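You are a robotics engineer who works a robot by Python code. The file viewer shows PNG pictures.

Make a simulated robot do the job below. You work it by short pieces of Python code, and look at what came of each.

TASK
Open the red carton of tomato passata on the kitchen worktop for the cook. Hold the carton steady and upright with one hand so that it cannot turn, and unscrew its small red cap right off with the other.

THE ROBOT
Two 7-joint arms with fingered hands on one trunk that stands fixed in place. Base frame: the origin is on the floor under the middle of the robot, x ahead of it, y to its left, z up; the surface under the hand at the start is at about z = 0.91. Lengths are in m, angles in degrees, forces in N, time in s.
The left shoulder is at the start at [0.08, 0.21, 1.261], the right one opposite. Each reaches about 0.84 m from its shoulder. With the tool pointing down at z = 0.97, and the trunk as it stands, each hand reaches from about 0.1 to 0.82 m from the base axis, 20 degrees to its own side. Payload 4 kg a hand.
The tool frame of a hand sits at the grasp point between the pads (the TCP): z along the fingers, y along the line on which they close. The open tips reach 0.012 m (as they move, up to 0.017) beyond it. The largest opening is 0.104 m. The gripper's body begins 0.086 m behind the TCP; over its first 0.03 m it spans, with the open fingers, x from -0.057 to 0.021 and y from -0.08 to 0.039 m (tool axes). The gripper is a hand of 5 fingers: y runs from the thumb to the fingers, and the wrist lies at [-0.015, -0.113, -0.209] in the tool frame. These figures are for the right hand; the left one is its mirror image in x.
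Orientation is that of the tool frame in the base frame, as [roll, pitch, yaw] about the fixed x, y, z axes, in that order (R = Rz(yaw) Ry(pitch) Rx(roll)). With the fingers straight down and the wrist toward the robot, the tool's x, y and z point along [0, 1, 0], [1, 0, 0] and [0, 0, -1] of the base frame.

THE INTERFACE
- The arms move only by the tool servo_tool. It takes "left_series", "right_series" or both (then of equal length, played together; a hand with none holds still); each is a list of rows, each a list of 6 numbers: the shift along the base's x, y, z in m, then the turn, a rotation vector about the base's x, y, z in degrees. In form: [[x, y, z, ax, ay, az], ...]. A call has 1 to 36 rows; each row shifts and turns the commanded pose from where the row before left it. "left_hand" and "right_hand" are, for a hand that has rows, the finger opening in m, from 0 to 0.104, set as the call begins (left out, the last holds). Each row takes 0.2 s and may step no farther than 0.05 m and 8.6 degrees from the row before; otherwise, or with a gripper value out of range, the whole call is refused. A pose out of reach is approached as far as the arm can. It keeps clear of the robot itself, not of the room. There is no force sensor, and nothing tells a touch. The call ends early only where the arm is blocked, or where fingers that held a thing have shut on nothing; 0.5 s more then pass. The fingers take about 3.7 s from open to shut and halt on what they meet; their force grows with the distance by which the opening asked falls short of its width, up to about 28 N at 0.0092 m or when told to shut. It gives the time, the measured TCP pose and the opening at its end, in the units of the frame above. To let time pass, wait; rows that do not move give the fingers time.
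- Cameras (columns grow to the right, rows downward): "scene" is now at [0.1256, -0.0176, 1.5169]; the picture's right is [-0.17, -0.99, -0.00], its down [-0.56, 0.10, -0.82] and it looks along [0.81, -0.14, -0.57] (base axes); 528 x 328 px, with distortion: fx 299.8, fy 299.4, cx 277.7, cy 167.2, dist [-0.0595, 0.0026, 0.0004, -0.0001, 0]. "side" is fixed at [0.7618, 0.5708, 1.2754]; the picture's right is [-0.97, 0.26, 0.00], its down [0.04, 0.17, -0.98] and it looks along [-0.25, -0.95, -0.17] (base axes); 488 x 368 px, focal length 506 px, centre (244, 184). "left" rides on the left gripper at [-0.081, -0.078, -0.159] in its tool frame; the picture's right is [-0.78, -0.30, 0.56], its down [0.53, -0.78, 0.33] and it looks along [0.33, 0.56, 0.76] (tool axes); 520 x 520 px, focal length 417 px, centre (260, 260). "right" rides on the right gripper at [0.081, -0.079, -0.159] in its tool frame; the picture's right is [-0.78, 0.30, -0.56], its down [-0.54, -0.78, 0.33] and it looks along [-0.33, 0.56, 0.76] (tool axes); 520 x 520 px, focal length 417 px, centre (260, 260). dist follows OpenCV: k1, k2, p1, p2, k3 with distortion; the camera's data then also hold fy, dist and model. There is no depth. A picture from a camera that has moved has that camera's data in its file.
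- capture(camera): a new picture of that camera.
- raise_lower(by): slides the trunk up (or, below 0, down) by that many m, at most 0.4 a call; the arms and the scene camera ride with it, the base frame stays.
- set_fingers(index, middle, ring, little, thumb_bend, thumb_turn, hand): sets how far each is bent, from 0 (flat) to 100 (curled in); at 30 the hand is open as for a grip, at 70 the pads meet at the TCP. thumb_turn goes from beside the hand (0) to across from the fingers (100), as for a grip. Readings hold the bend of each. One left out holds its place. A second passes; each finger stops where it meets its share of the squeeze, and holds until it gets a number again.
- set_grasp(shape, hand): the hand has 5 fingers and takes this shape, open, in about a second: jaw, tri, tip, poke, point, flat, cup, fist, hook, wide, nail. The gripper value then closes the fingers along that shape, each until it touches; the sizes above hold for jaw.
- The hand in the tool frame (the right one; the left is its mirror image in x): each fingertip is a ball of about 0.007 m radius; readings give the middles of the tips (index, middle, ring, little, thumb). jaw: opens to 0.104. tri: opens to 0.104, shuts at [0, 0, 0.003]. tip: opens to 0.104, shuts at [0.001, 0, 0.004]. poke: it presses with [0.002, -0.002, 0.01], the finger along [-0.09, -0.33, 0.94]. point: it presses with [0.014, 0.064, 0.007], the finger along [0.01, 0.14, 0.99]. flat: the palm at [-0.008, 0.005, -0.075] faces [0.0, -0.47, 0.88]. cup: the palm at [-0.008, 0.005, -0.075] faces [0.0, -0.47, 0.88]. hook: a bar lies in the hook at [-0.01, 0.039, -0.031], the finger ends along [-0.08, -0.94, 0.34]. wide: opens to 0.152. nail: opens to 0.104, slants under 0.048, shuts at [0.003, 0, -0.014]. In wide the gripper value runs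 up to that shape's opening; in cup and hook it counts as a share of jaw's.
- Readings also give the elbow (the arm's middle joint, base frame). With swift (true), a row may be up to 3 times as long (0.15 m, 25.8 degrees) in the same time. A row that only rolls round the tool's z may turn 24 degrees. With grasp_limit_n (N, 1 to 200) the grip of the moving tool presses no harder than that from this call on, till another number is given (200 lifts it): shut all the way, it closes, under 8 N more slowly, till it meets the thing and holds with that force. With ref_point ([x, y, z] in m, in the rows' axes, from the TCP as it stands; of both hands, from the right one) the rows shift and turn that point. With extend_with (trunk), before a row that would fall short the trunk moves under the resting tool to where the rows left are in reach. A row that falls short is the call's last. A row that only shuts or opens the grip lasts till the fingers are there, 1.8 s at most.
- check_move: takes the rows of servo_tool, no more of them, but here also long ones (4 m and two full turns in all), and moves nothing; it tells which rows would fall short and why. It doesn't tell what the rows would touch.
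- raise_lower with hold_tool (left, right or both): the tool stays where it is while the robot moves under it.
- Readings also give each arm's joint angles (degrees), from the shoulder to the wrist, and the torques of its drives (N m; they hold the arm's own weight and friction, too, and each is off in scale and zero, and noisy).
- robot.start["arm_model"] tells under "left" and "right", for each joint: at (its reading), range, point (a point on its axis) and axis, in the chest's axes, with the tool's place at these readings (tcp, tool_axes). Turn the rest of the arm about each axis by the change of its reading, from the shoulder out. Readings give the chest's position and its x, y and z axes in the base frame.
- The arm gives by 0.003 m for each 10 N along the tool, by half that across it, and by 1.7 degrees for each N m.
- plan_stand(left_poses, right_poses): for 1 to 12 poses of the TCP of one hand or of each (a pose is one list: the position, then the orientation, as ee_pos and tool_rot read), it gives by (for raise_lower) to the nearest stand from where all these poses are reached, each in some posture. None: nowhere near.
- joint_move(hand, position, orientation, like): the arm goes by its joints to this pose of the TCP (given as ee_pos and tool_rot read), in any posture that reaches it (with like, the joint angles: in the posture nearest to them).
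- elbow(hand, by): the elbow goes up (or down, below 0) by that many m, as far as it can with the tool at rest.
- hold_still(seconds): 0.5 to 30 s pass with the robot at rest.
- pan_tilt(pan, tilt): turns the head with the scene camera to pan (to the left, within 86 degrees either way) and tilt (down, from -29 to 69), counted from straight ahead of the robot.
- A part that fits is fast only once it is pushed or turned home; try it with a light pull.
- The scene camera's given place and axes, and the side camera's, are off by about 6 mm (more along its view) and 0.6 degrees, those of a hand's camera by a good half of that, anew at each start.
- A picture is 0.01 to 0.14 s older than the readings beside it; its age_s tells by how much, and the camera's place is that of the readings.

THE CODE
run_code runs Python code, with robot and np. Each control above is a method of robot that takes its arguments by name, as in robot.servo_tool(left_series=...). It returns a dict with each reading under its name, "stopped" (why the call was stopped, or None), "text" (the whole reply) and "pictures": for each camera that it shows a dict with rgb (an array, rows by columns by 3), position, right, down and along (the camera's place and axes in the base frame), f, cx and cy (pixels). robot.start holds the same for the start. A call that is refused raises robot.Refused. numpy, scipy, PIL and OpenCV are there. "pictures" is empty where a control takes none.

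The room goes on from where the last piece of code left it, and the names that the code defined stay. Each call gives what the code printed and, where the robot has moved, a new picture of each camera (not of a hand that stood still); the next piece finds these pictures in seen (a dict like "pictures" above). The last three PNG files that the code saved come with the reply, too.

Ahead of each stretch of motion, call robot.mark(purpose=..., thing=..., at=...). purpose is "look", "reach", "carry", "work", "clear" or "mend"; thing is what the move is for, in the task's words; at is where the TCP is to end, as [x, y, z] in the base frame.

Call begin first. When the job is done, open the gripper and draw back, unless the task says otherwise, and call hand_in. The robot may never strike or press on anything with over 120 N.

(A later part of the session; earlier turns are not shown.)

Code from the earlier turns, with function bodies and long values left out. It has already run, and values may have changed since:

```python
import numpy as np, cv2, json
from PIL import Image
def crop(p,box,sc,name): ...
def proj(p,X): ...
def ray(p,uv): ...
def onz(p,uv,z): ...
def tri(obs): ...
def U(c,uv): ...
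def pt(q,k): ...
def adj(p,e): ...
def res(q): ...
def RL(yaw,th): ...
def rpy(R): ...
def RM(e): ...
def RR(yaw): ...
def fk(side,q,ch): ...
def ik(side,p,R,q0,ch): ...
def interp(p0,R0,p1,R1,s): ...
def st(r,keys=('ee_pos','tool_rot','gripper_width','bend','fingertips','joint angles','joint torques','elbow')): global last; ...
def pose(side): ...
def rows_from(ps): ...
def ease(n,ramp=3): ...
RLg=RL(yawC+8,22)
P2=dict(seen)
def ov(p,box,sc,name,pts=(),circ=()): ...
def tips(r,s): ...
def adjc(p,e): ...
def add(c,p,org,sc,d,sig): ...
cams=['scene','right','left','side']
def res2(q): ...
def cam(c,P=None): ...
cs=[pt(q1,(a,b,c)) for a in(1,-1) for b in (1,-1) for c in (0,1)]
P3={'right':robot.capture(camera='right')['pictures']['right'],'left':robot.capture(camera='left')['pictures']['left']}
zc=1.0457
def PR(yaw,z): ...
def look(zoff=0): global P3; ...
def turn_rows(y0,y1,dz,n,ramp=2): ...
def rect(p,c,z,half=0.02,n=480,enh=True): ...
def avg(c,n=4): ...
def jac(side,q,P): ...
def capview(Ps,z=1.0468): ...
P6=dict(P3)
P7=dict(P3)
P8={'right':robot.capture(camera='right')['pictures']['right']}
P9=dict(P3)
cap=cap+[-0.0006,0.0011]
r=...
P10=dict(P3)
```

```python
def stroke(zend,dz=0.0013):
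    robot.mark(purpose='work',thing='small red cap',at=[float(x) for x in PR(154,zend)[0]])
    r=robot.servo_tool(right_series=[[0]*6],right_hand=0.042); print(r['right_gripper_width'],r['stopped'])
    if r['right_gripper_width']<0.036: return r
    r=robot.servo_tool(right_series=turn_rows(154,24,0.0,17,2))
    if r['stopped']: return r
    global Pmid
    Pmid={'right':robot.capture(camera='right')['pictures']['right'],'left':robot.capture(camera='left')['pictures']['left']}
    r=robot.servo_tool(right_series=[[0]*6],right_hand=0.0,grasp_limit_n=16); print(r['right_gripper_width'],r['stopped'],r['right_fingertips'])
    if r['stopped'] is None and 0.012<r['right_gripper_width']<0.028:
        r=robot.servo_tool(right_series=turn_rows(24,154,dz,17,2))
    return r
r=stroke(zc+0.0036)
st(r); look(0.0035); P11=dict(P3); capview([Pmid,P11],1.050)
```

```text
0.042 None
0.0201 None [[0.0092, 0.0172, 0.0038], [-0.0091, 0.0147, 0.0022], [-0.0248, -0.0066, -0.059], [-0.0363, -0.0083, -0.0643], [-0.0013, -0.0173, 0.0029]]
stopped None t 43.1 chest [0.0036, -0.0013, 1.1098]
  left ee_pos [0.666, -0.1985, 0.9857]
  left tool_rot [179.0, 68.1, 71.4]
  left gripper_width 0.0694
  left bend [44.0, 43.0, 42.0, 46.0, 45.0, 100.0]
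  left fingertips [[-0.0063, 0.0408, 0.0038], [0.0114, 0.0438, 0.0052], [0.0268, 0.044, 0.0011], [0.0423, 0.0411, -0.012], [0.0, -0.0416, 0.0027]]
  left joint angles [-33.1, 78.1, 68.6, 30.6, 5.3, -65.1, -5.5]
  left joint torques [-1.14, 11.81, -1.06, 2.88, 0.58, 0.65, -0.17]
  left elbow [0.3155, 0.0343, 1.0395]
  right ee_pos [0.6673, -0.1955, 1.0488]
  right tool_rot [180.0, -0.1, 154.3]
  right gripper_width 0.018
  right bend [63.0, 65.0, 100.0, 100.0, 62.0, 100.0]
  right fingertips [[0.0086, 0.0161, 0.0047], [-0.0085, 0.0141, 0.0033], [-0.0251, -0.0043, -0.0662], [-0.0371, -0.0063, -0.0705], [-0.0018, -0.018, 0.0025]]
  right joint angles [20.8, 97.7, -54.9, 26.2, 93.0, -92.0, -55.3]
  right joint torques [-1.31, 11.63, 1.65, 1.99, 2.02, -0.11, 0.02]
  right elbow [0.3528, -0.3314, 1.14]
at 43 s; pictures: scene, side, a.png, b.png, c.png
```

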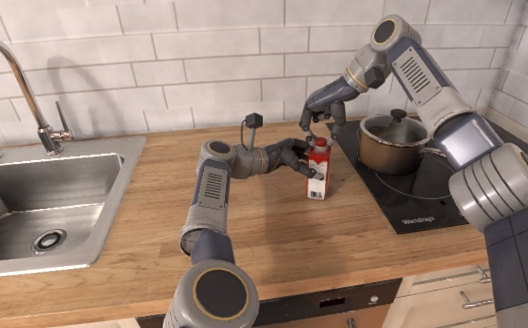

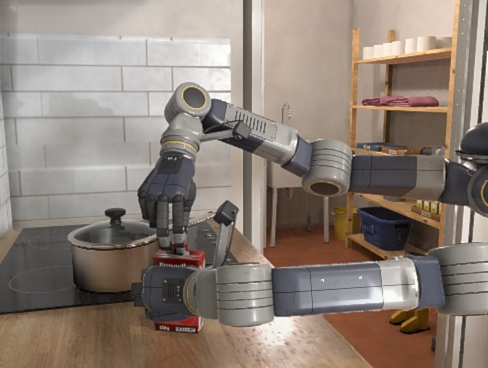

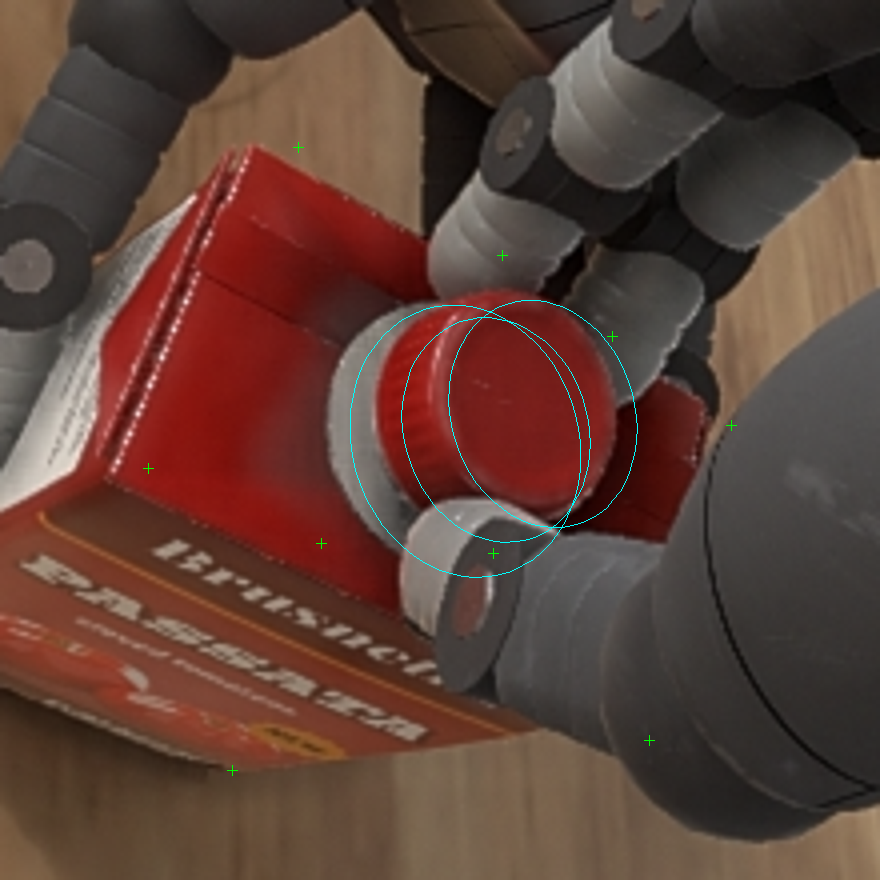

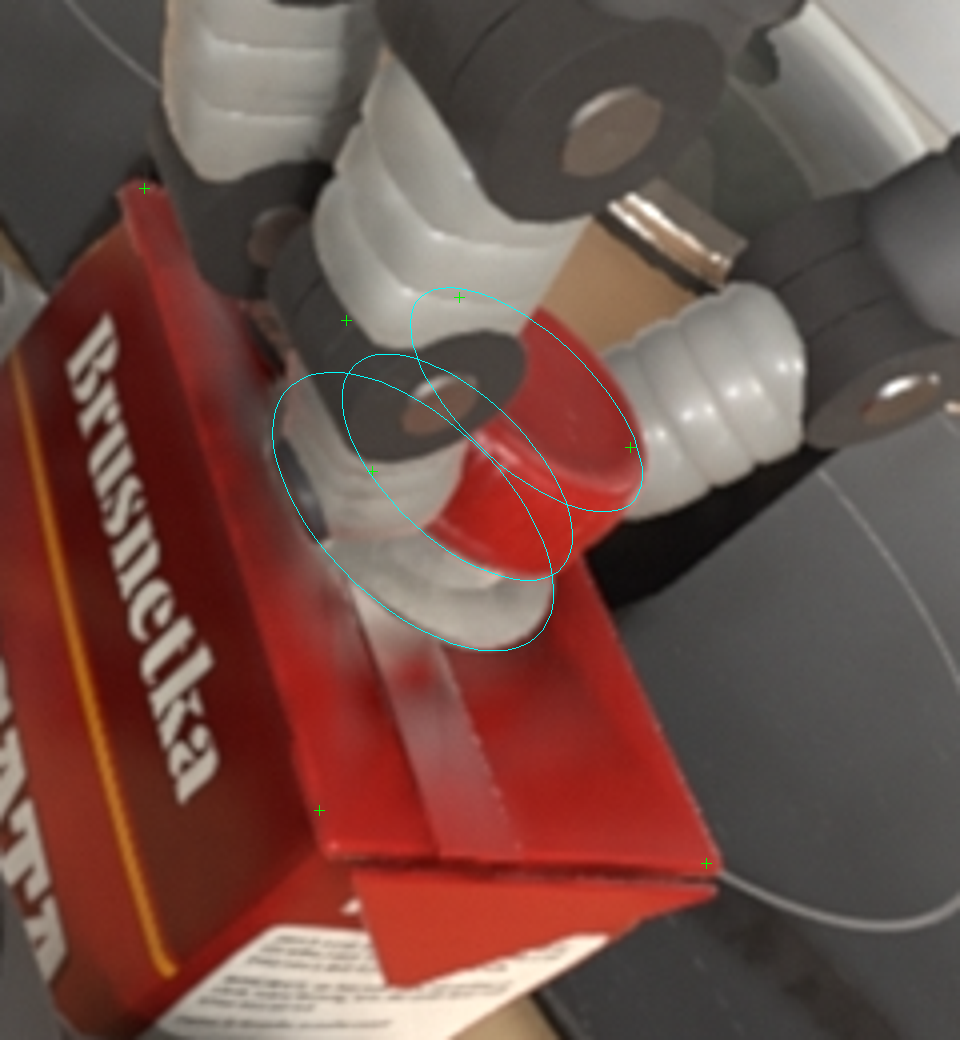

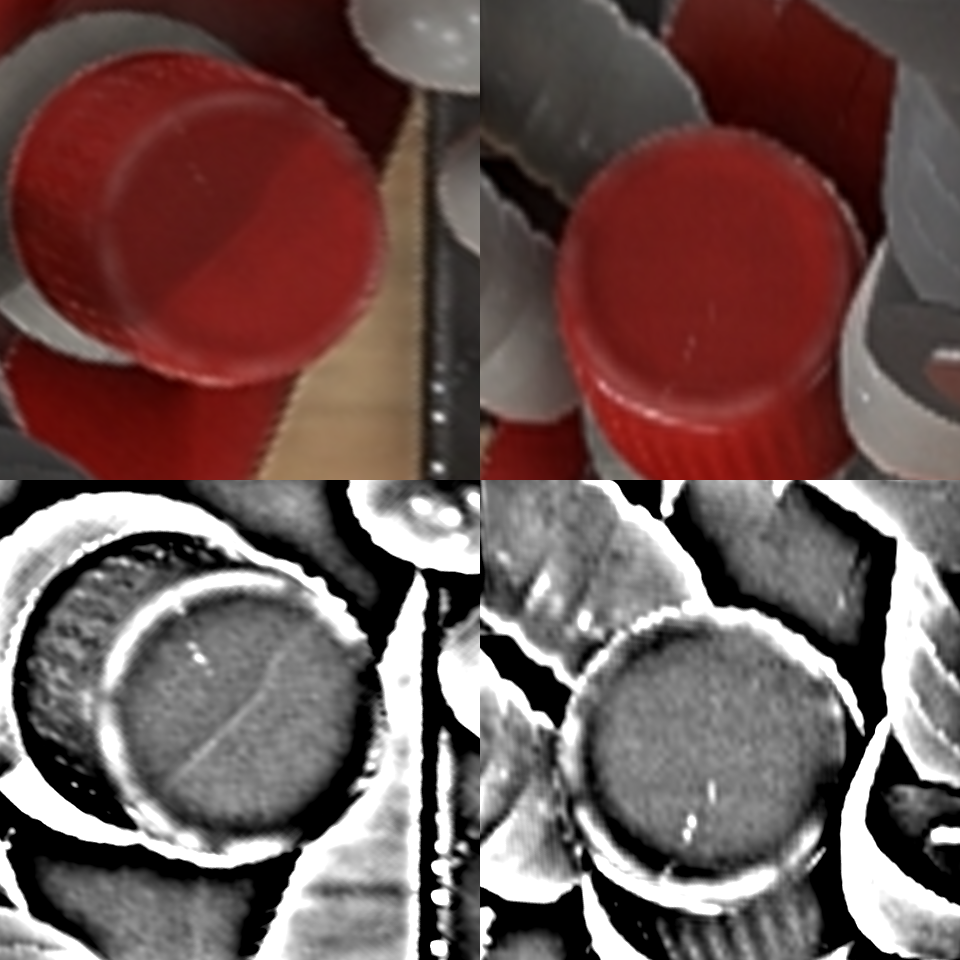

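```python
robot.mark(purpose='work',thing='small red cap',at=[float(x) for x in PR(154,zc+0.0076)[0]])
r=robot.servo_tool(right_series=[[0,0,0.002,0,0,0]]*2); st(r); look(0.0075); P12=dict(P3)
Image.fromarray(np.hstack([cv2.resize(P['left']['rgb'][180:400,250:430],None,fx=4,fy=4,interpolation=cv2.INTER_CUBIC) for P in (P11,P12)])).save('c.png')
```

```text
stopped None t 44.0 chest [0.0037, -0.0014, 1.1098]
  left ee_pos [0.6657, -0.1981, 0.9854]
  left tool_rot [179.3, 68.0, 71.6]
  left gripper_width 0.068
  left bend [43.0, 43.0, 42.0, 46.0, 46.0, 99.0]
  left fingertips [[-0.0063, 0.0408, 0.0038], [0.0114, 0.0438, 0.0052], [0.0268, 0.044, 0.0011], [0.0423, 0.0411, -0.012], [0.0, -0.0416, 0.0027]]
  left joint angles [-33.0, 78.2, 68.5, 30.3, 5.2, -64.9, -5.5]
  left joint torques [-0.33, 12.83, -0.78, 2.76, 0.61, 0.27, -0.13]
  left elbow [0.3162, 0.0346, 1.0403]
  right ee_pos [0.6672, -0.1959, 1.053]
  right tool_rot [180.0, -0.2, 154.2]
  right gripper_width 0.0161
  right bend [61.0, 67.0, 100.0, 100.0, 63.0, 100.0]
  right fingertips [[0.0095, 0.017, 0.0037], [-0.009, 0.0124, 0.0023], [-0.0251, -0.0043, -0.0662], [-0.0371, -0.0063, -0.0705], [0.0009, -0.0171, 0.0032]]
  right joint angles [20.5, 98.3, -54.8, 25.7, 93.0, -92.4, -55.0]
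  right joint torques [0.8, 11.69, 1.59, 1.79, 0.81, 0.59, 0.03]
  right elbow [0.352, -0.329, 1.1414]
at 44 s; pictures: scene, right, side, a.png, b.png, c.png
```

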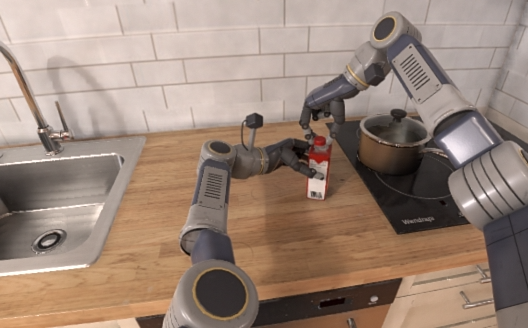

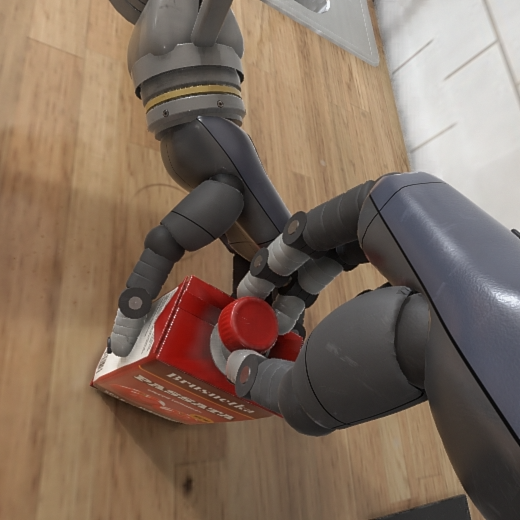

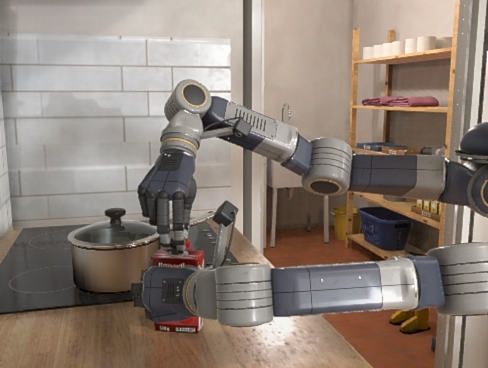

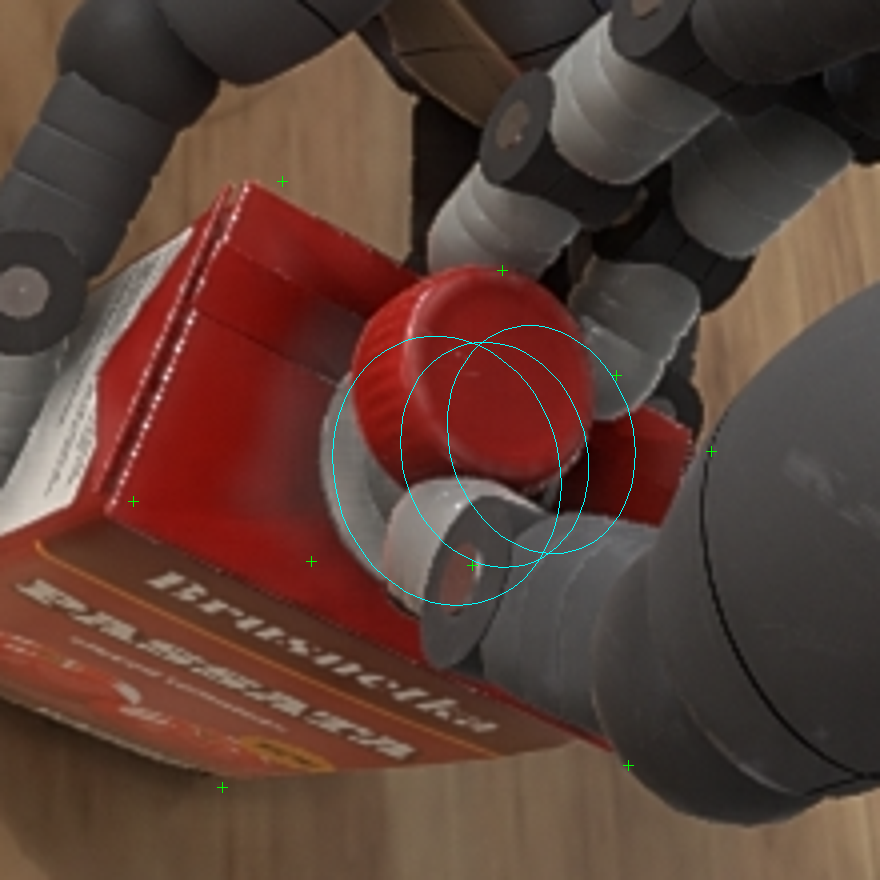

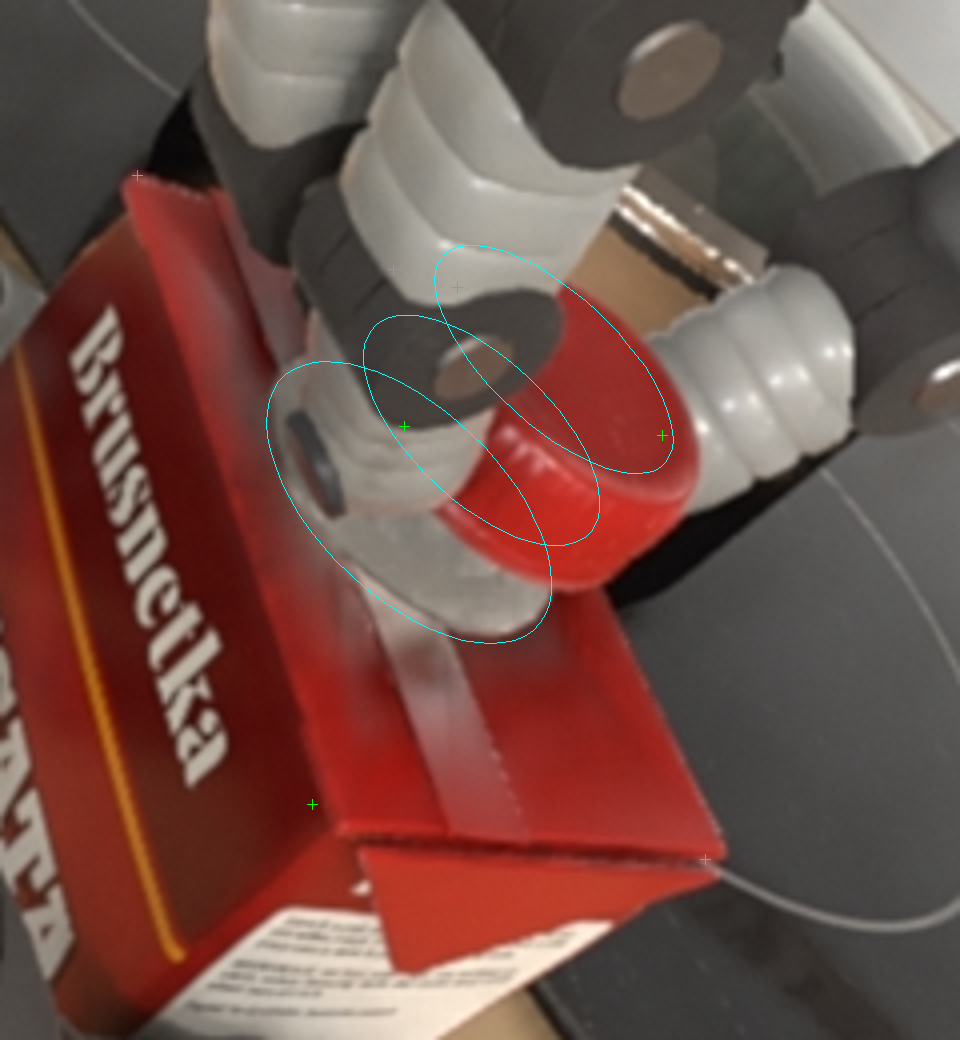

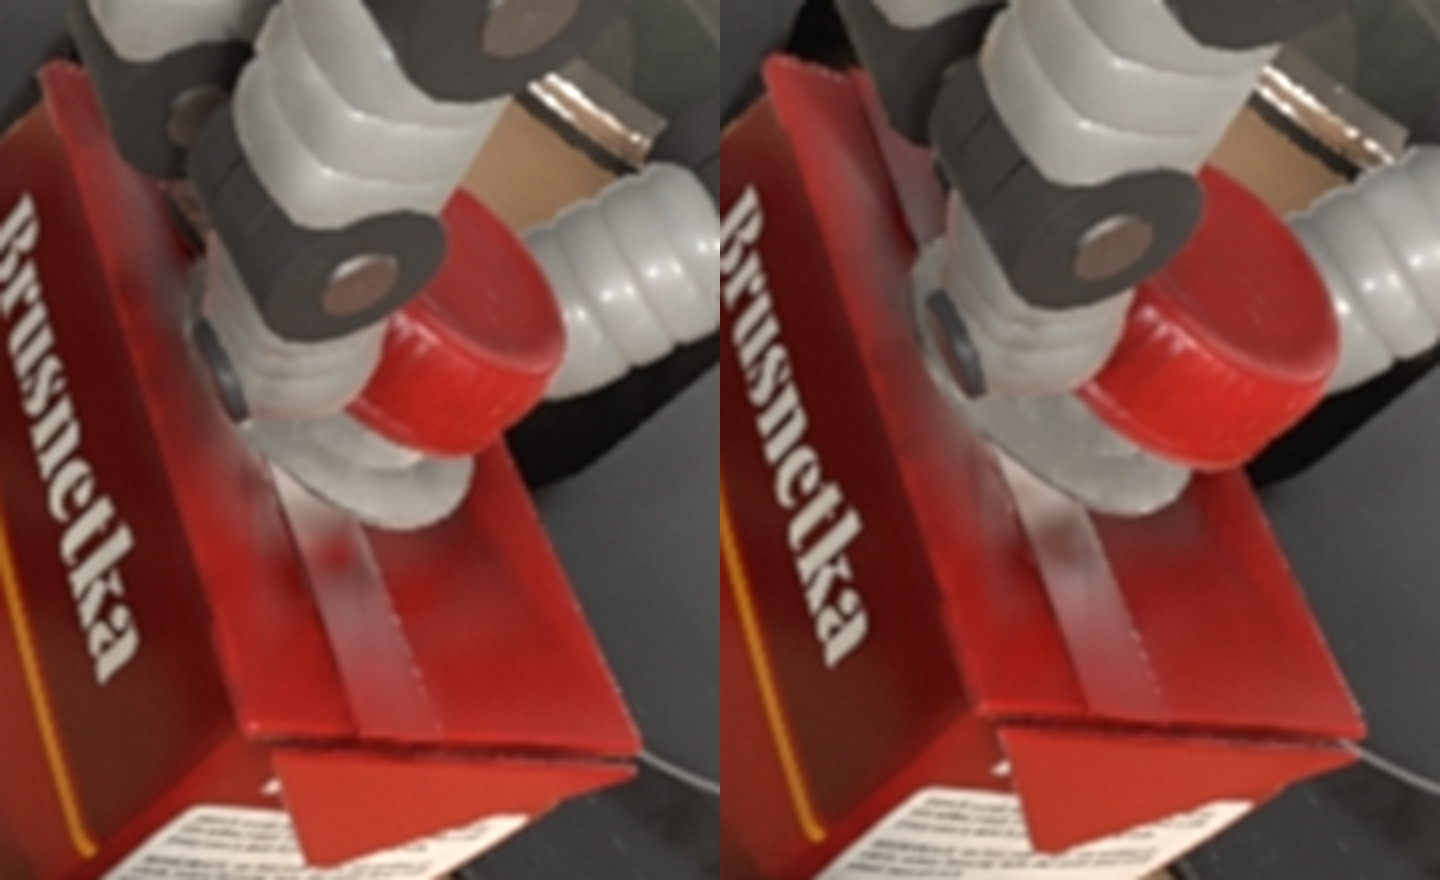

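```python
from scipy.interpolate import PchipInterpolator
p0=np.array(last['right_ee_pos']); pe=np.array([0.555,-0.26,0.9222])
fr=[0,0,0.03,0.3,0.72,0.96,1,1,1]; zz=[p0[2],p0[2]+0.010,p0[2]+0.021,p0[2]+0.032,p0[2]+0.018,1.02,0.965,0.932,pe[2]]
W=np.array([np.r_[p0[:2]+(pe[:2]-p0[:2])*a,z] for a,z in zip(fr,zz)])
path=PchipInterpolator([0,2,4,6.5,9,12,15,17.5,20],W)(np.arange(21))
rows=[[float(x) for x in d]+[0,0,0] for d in np.diff(path,axis=0)]
ck=robot.check_move(right_series=rows)['text']; print(ck)
if ck.startswith('every row'):
    robot.mark(purpose='carry',thing='small red cap',at=[float(x) for x in pe])
    r=robot.servo_tool(right_series=rows); st(r)
    P13={c:robot.capture(camera=c)['pictures'][c] for c in cams}
    crop(P13['right'],(150,230,350,430),4,'a.png'); crop(P13['scene'],(290,120,420,260),7,'b.png'); crop(P13['left'],(230,170,470,410),4,'c.png')
```

```text
every row is in reach
right fingertips at the last pose, as now bent (base frame): [[0.553, -0.24, 0.918], [0.567, -0.253, 0.919], [0.575, -0.274, 0.988], [0.585, -0.281, 0.993], [0.546, -0.275, 0.919]]
stopped None t 48.3 chest [0.0033, -0.0018, 1.1106]
  left ee_pos [0.6658, -0.1977, 0.9855]
  left tool_rot [179.3, 68.0, 71.6]
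  left gripper_width 0.068
  left bend [43.0, 42.0, 42.0, 46.0, 46.0, 99.0]
  left fingertips [[-0.0063, 0.0408, 0.0038], [0.0114, 0.0438, 0.0052], [0.0268, 0.044, 0.0011], [0.0423, 0.0411, -0.012], [0.0, -0.0416, 0.0027]]
  left joint angles [-32.8, 78.1, 68.6, 30.1, 5.3, -64.8, -5.6]
  left joint torques [-0.4, 13.17, -0.94, 2.59, 0.74, 0.24, -0.15]
  left elbow [0.3149, 0.0373, 1.0427]
  right ee_pos [0.555, -0.2617, 0.9227]
  right tool_rot [-180.0, -0.2, 154.0]
  right gripper_width 0.0186
  right bend [62.0, 66.0, 100.0, 100.0, 62.0, 100.0]
  right fingertips [[0.0086, 0.0176, 0.0045], [-0.0086, 0.0136, 0.0025], [-0.0251, -0.0043, -0.0662], [-0.0371, -0.0063, -0.0705], [-0.0001, -0.0177, 0.0031]]
  right joint angles [49.6, 72.5, -58.3, 71.4, 90.0, -88.1, -47.8]
  right joint torques [0.08, 8.94, 2.86, 1.58, 0.57, 0.42, -0.12]
  right elbow [0.2497, -0.4369, 1.0105]
at 48 s; pictures: scene, right, side, a.png, b.png, c.png
```

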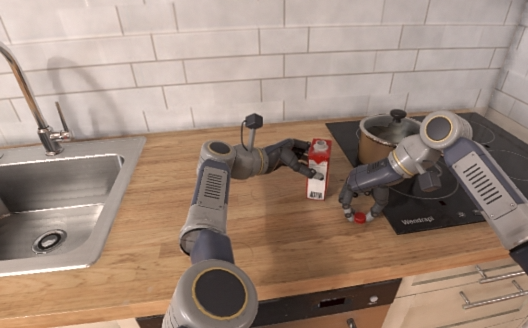

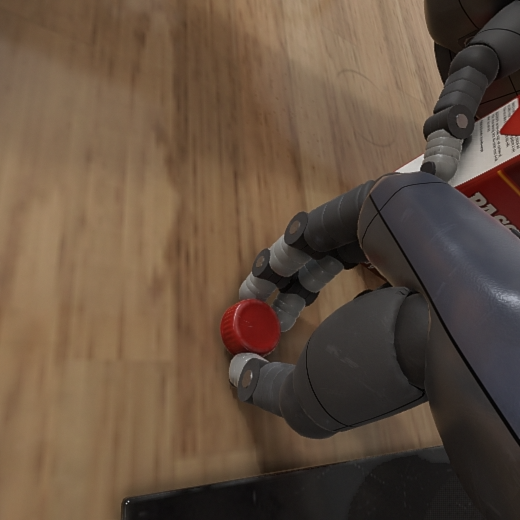

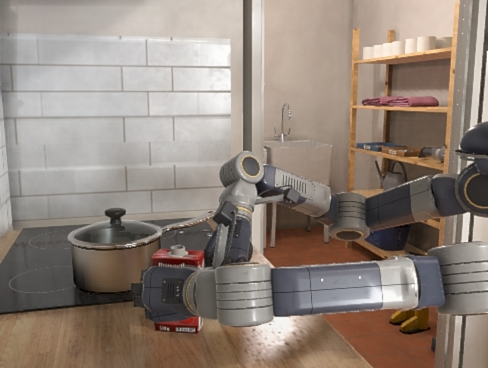

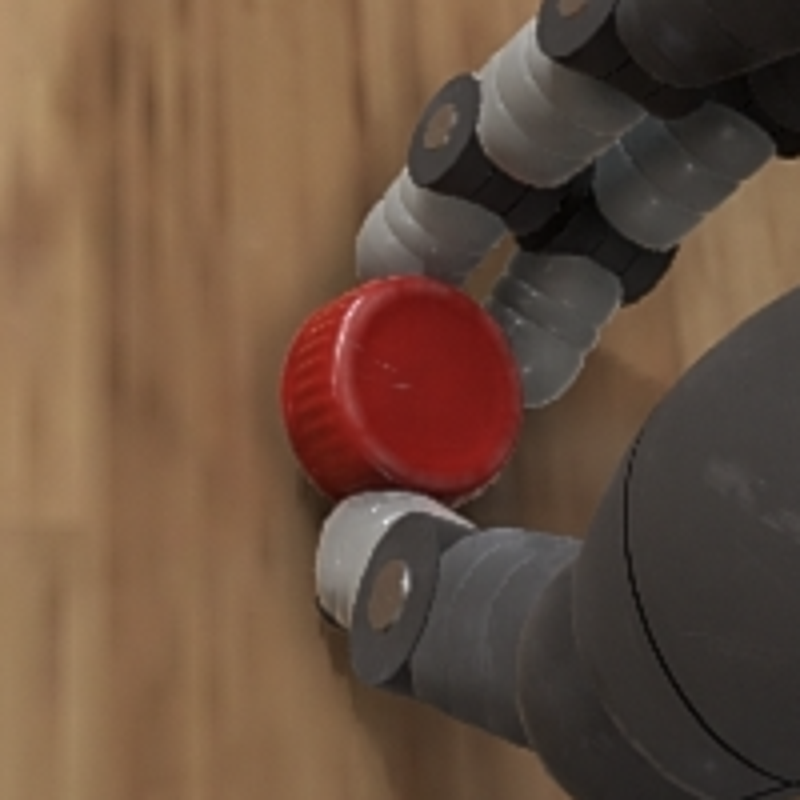

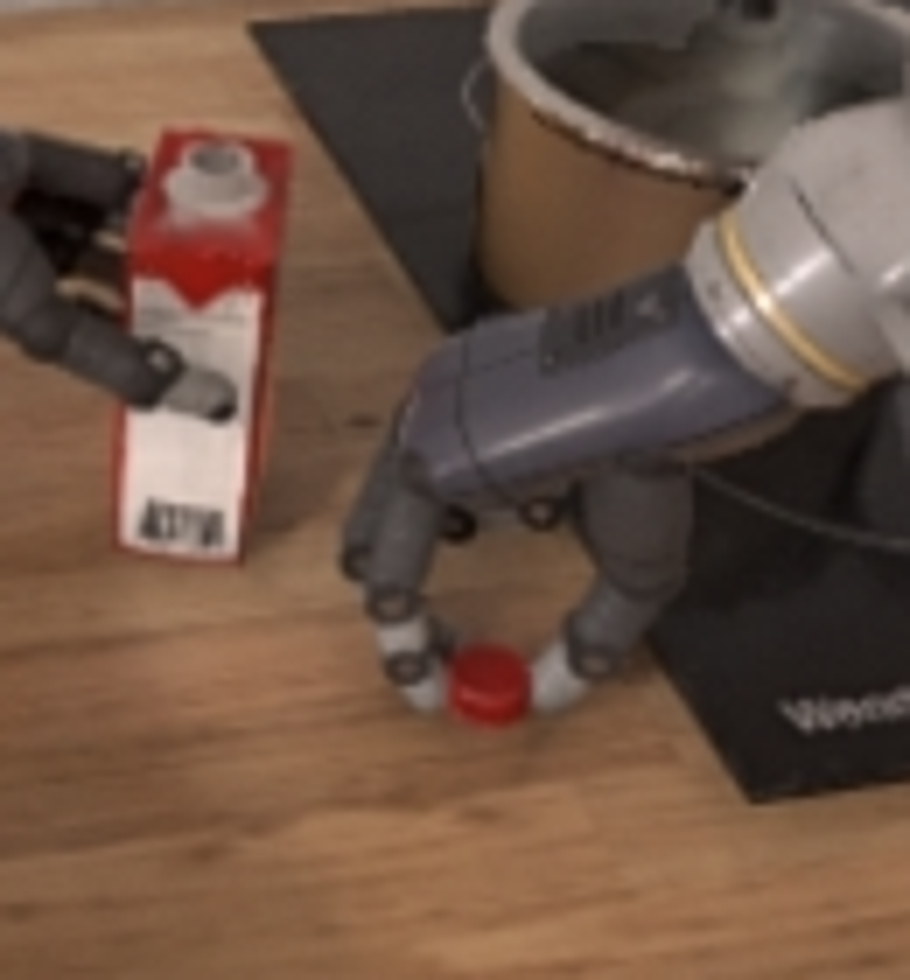

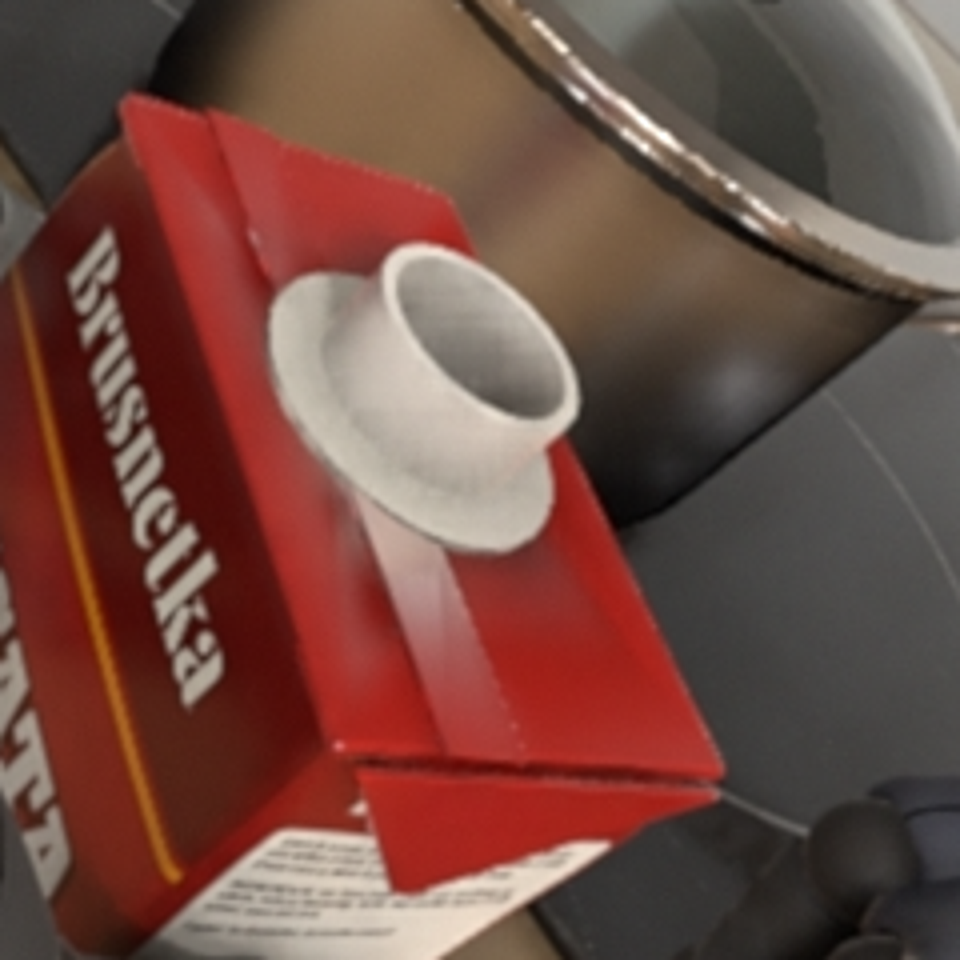

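```python
pl,Rl=pose('left'); pr,Rr_=pose('right')
ple=pl-0.13*RLg[:,2]; pre=pr+[-0.02,-0.015,0.16]
robot.mark(purpose='clear',thing='red carton of tomato passata and its small red cap',at=[float(x) for x in pre])
r=robot.servo_tool(left_series=[[0]*6],right_series=[[0]*6],left_hand=0.104,right_hand=0.048)
print(r['stopped'],r['left_gripper_width'],r['right_gripper_width'])
ss=ease(10,3)
Lr=rows_from([(pl+(ple-pl)*s,Rl) for s in ss]); Rr=rows_from([(pr+(pre-pr)*[s*s,s*s,s],Rr_) for s in ss])
ck=robot.check_move(left_series=Lr,right_series=Rr)['text']; print(ck[:60])
if r['left_gripper_width']>0.098 and r['right_gripper_width']>0.04 and ck.startswith('every row'):
    r=robot.servo_tool(left_series=Lr,right_series=Rr,right_hand=0.09)
st(r,('ee_pos','gripper_width'))
P14={c:robot.capture(camera=c)['pictures'][c] for c in cams}
ov(cam('scene',P14),(290,120,420,260),7,'a.png',cs); ov(cam('side',P14),(120,220,290,350),6,'b.png',cs)
```

```text
None 0.0965 0.0471
every row is in reach
left fingertips at the last pose, as n
stopped None t 50.4 chest [0.0036, -0.0017, 1.1106]
  left ee_pos [0.666, -0.1977, 0.9852]
  left gripper_width 0.0965
  right ee_pos [0.5551, -0.2618, 0.9224]
  right gripper_width 0.0471
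at 53 s; pictures: scene, right, left, side, a.png, b.png
```

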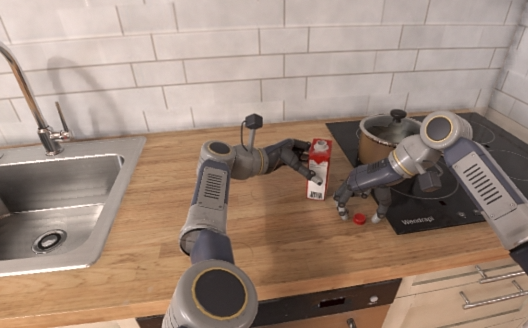

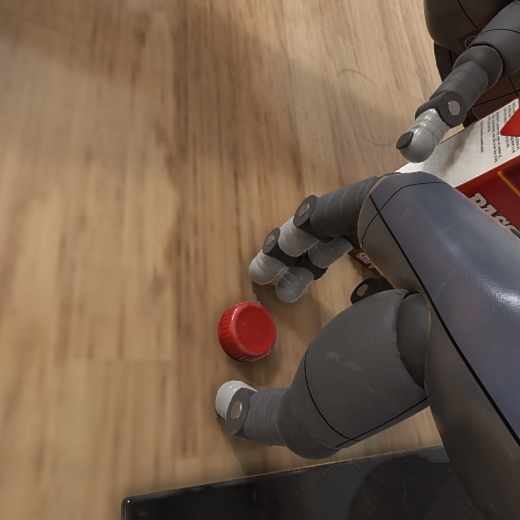

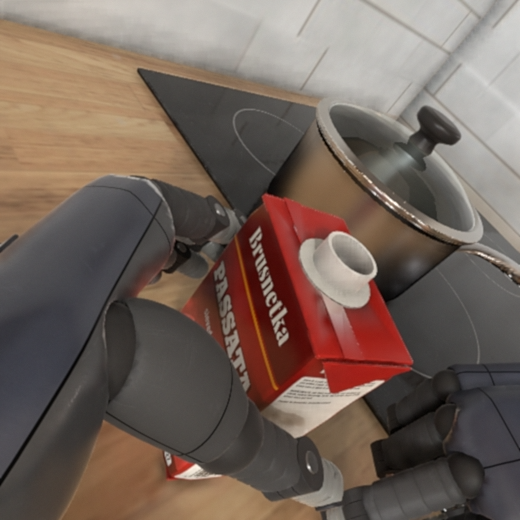

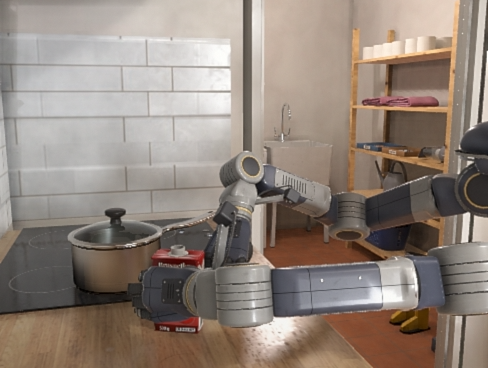

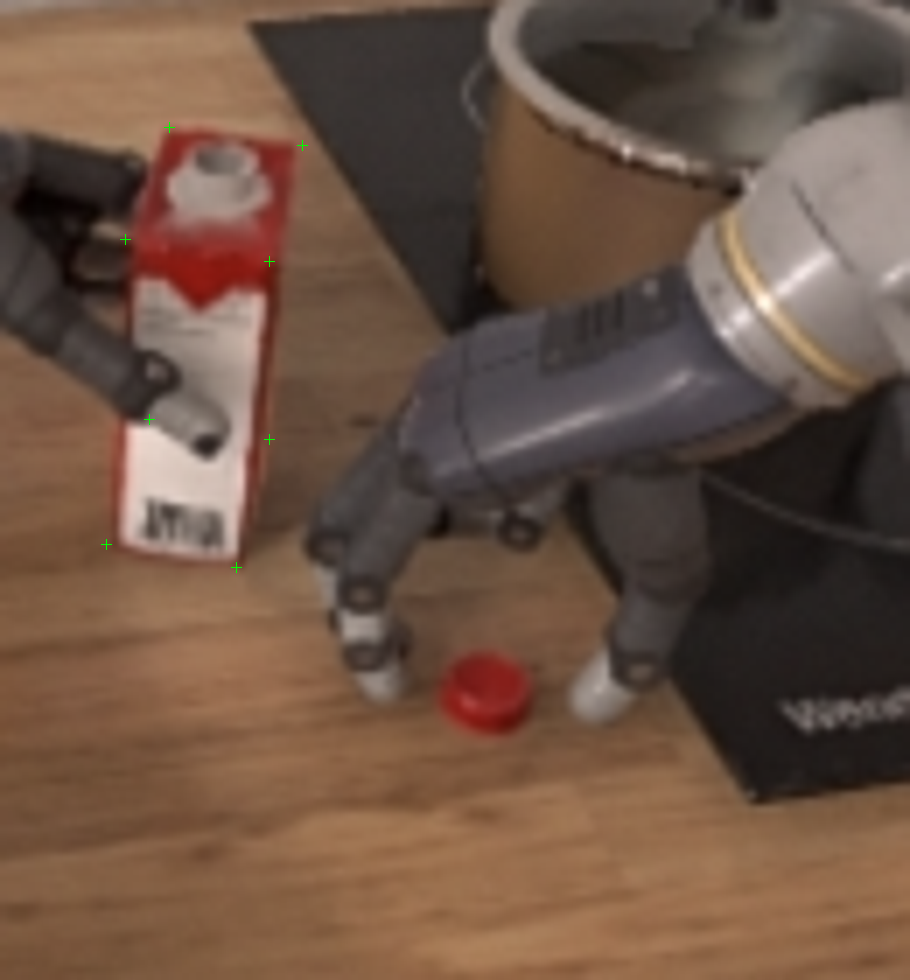

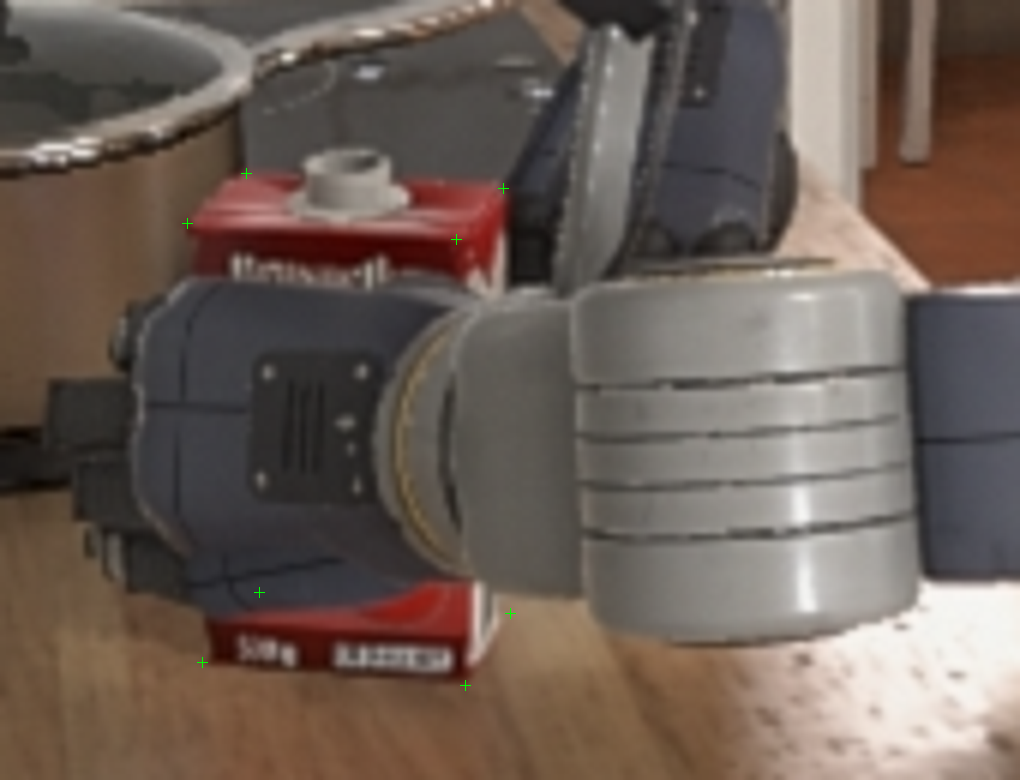

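```python
print(last['left_bend'],last['left_fingertips']); print(last['text'][:300])
print(robot.check_move(left_series=[[0]*6])['text']); print(tips(last,'left').round(3))
Image.fromarray(np.hstack([cv2.resize(P['left']['rgb'][160:320,130:290],None,fx=3,fy=3,interpolation=cv2.INTER_CUBIC) for P in (P2,P13,P14)])).save('c.png')
```

```text
[30.0, 30.0, 30.0, 31.0, 34.0, 97.0] [[-0.0058, 0.0587, 0.003], [0.0111, 0.0599, 0.0042], [0.0275, 0.0592, 0.0009], [0.0426, 0.0566, -0.0196], [-0.0008, -0.0598, 0.002]]
time: 50.4
left_ee_pos: [0.666, -0.1977, 0.9852]
left_tool_rot: [179.0, 68.1, 71.4]
left_gripper_width: 0.0965
left_shape: jaw
left_bend: [30.0, 30.0, 30.0, 31.0, 34.0, 97.0]
left_fingertips: [[-0.0058, 0.0587, 0.003], [0.0111, 0.0599, 0.0042], [0.0275, 0.0592, 0.0009], [0.0426, 0.0566, -0.0196], [-
every row is in reach
left fingertips at the last pose, as now bent (base frame): [[0.721, -0.221, 0.989], [0.723, -0.216, 0.973], [0.726, -0.207, 0.959], [0.731, -0.183, 0.952], [0.609, -0.182, 0.985]]
[[ 0.72  -0.22   0.99 ]
 [ 0.723 -0.216  0.974]
 [ 0.725 -0.207  0.96 ]
 [ 0.73  -0.182  0.953]
 [ 0.608 -0.182  0.985]]
at 56 s; pictures: scene, side, c.png
```

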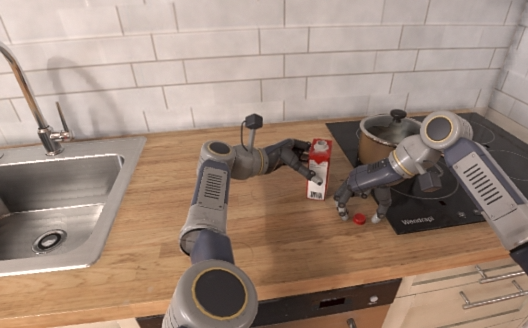

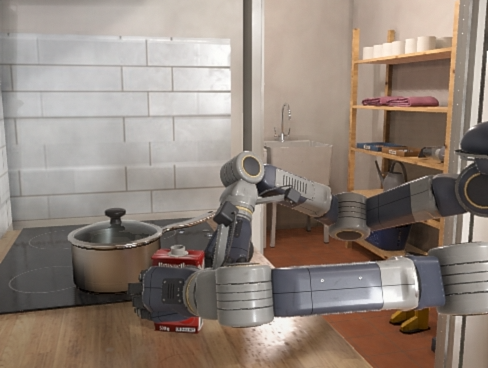

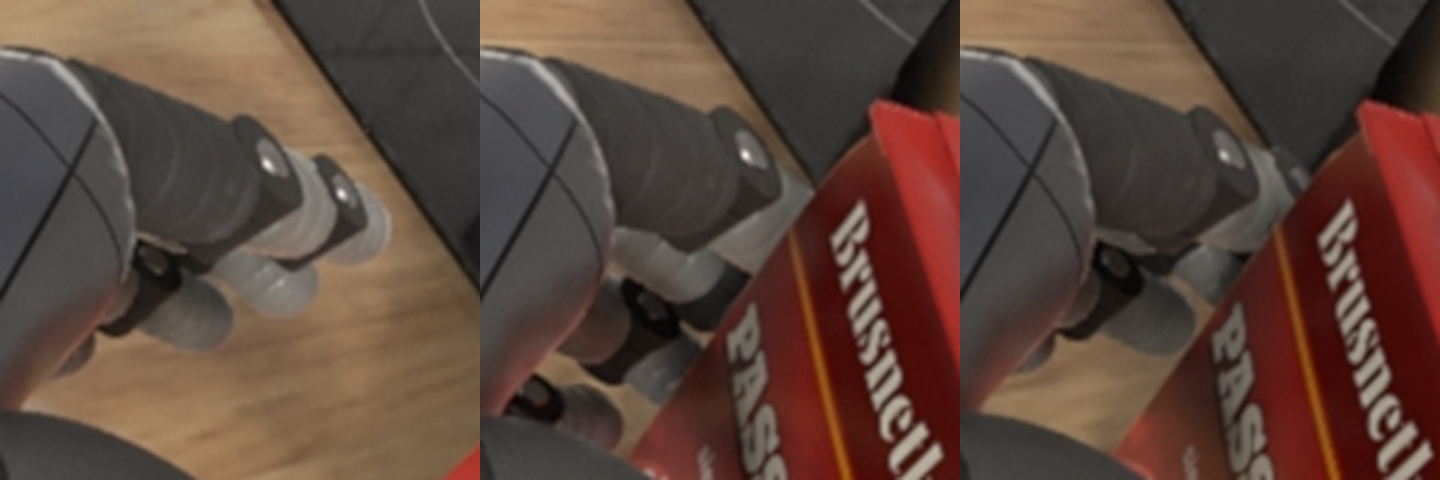

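```python
robot.mark(purpose='clear',thing='red carton of tomato passata and its small red cap',at=[float(x) for x in pre])
r=robot.servo_tool(left_series=Lr,right_series=Rr,right_hand=0.09)
st(r,('ee_pos','gripper_width'))
P14={c:robot.capture(camera=c)['pictures'][c] for c in ('scene','side')}
ov(cam('scene',P14),(290,120,420,260),7,'a.png',cs)
```

```text
stopped None t 59.2 chest [0.0038, -0.0014, 1.1106]
  left ee_pos [0.7027, -0.0834, 1.0321]
  left gripper_width 0.0965
  right ee_pos [0.5332, -0.275, 1.0819]
  right gripper_width 0.0895
at 61 s; pictures: scene, right, left, side, a.png
```

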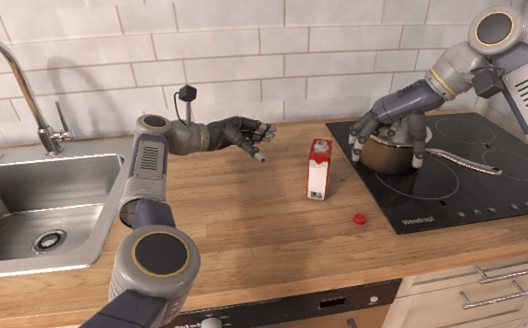

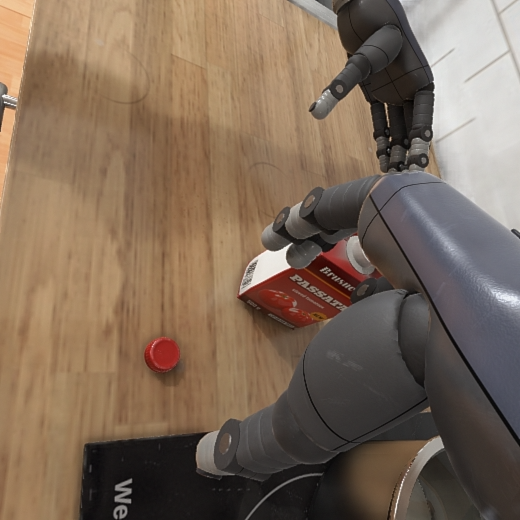

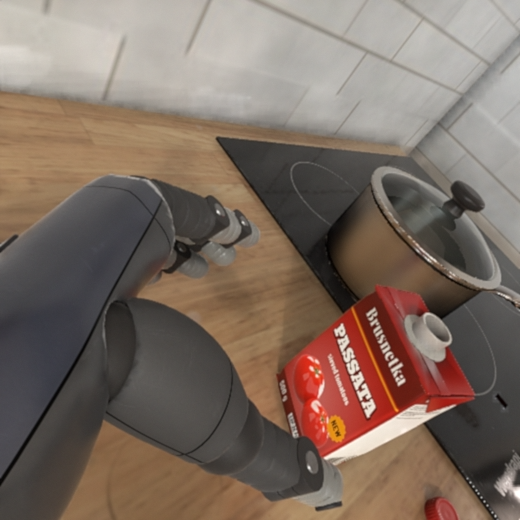

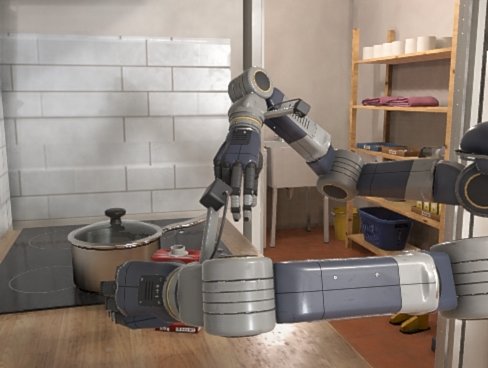

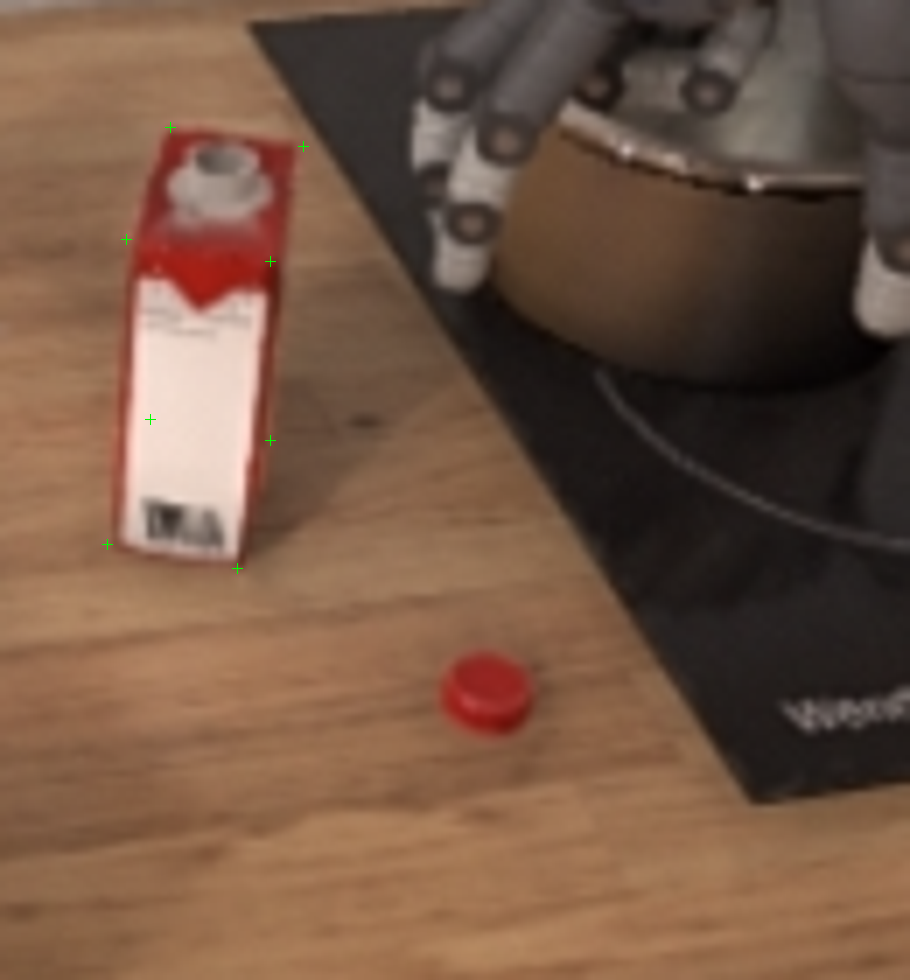

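Request:
hand_in()

```text
Handed in.
```

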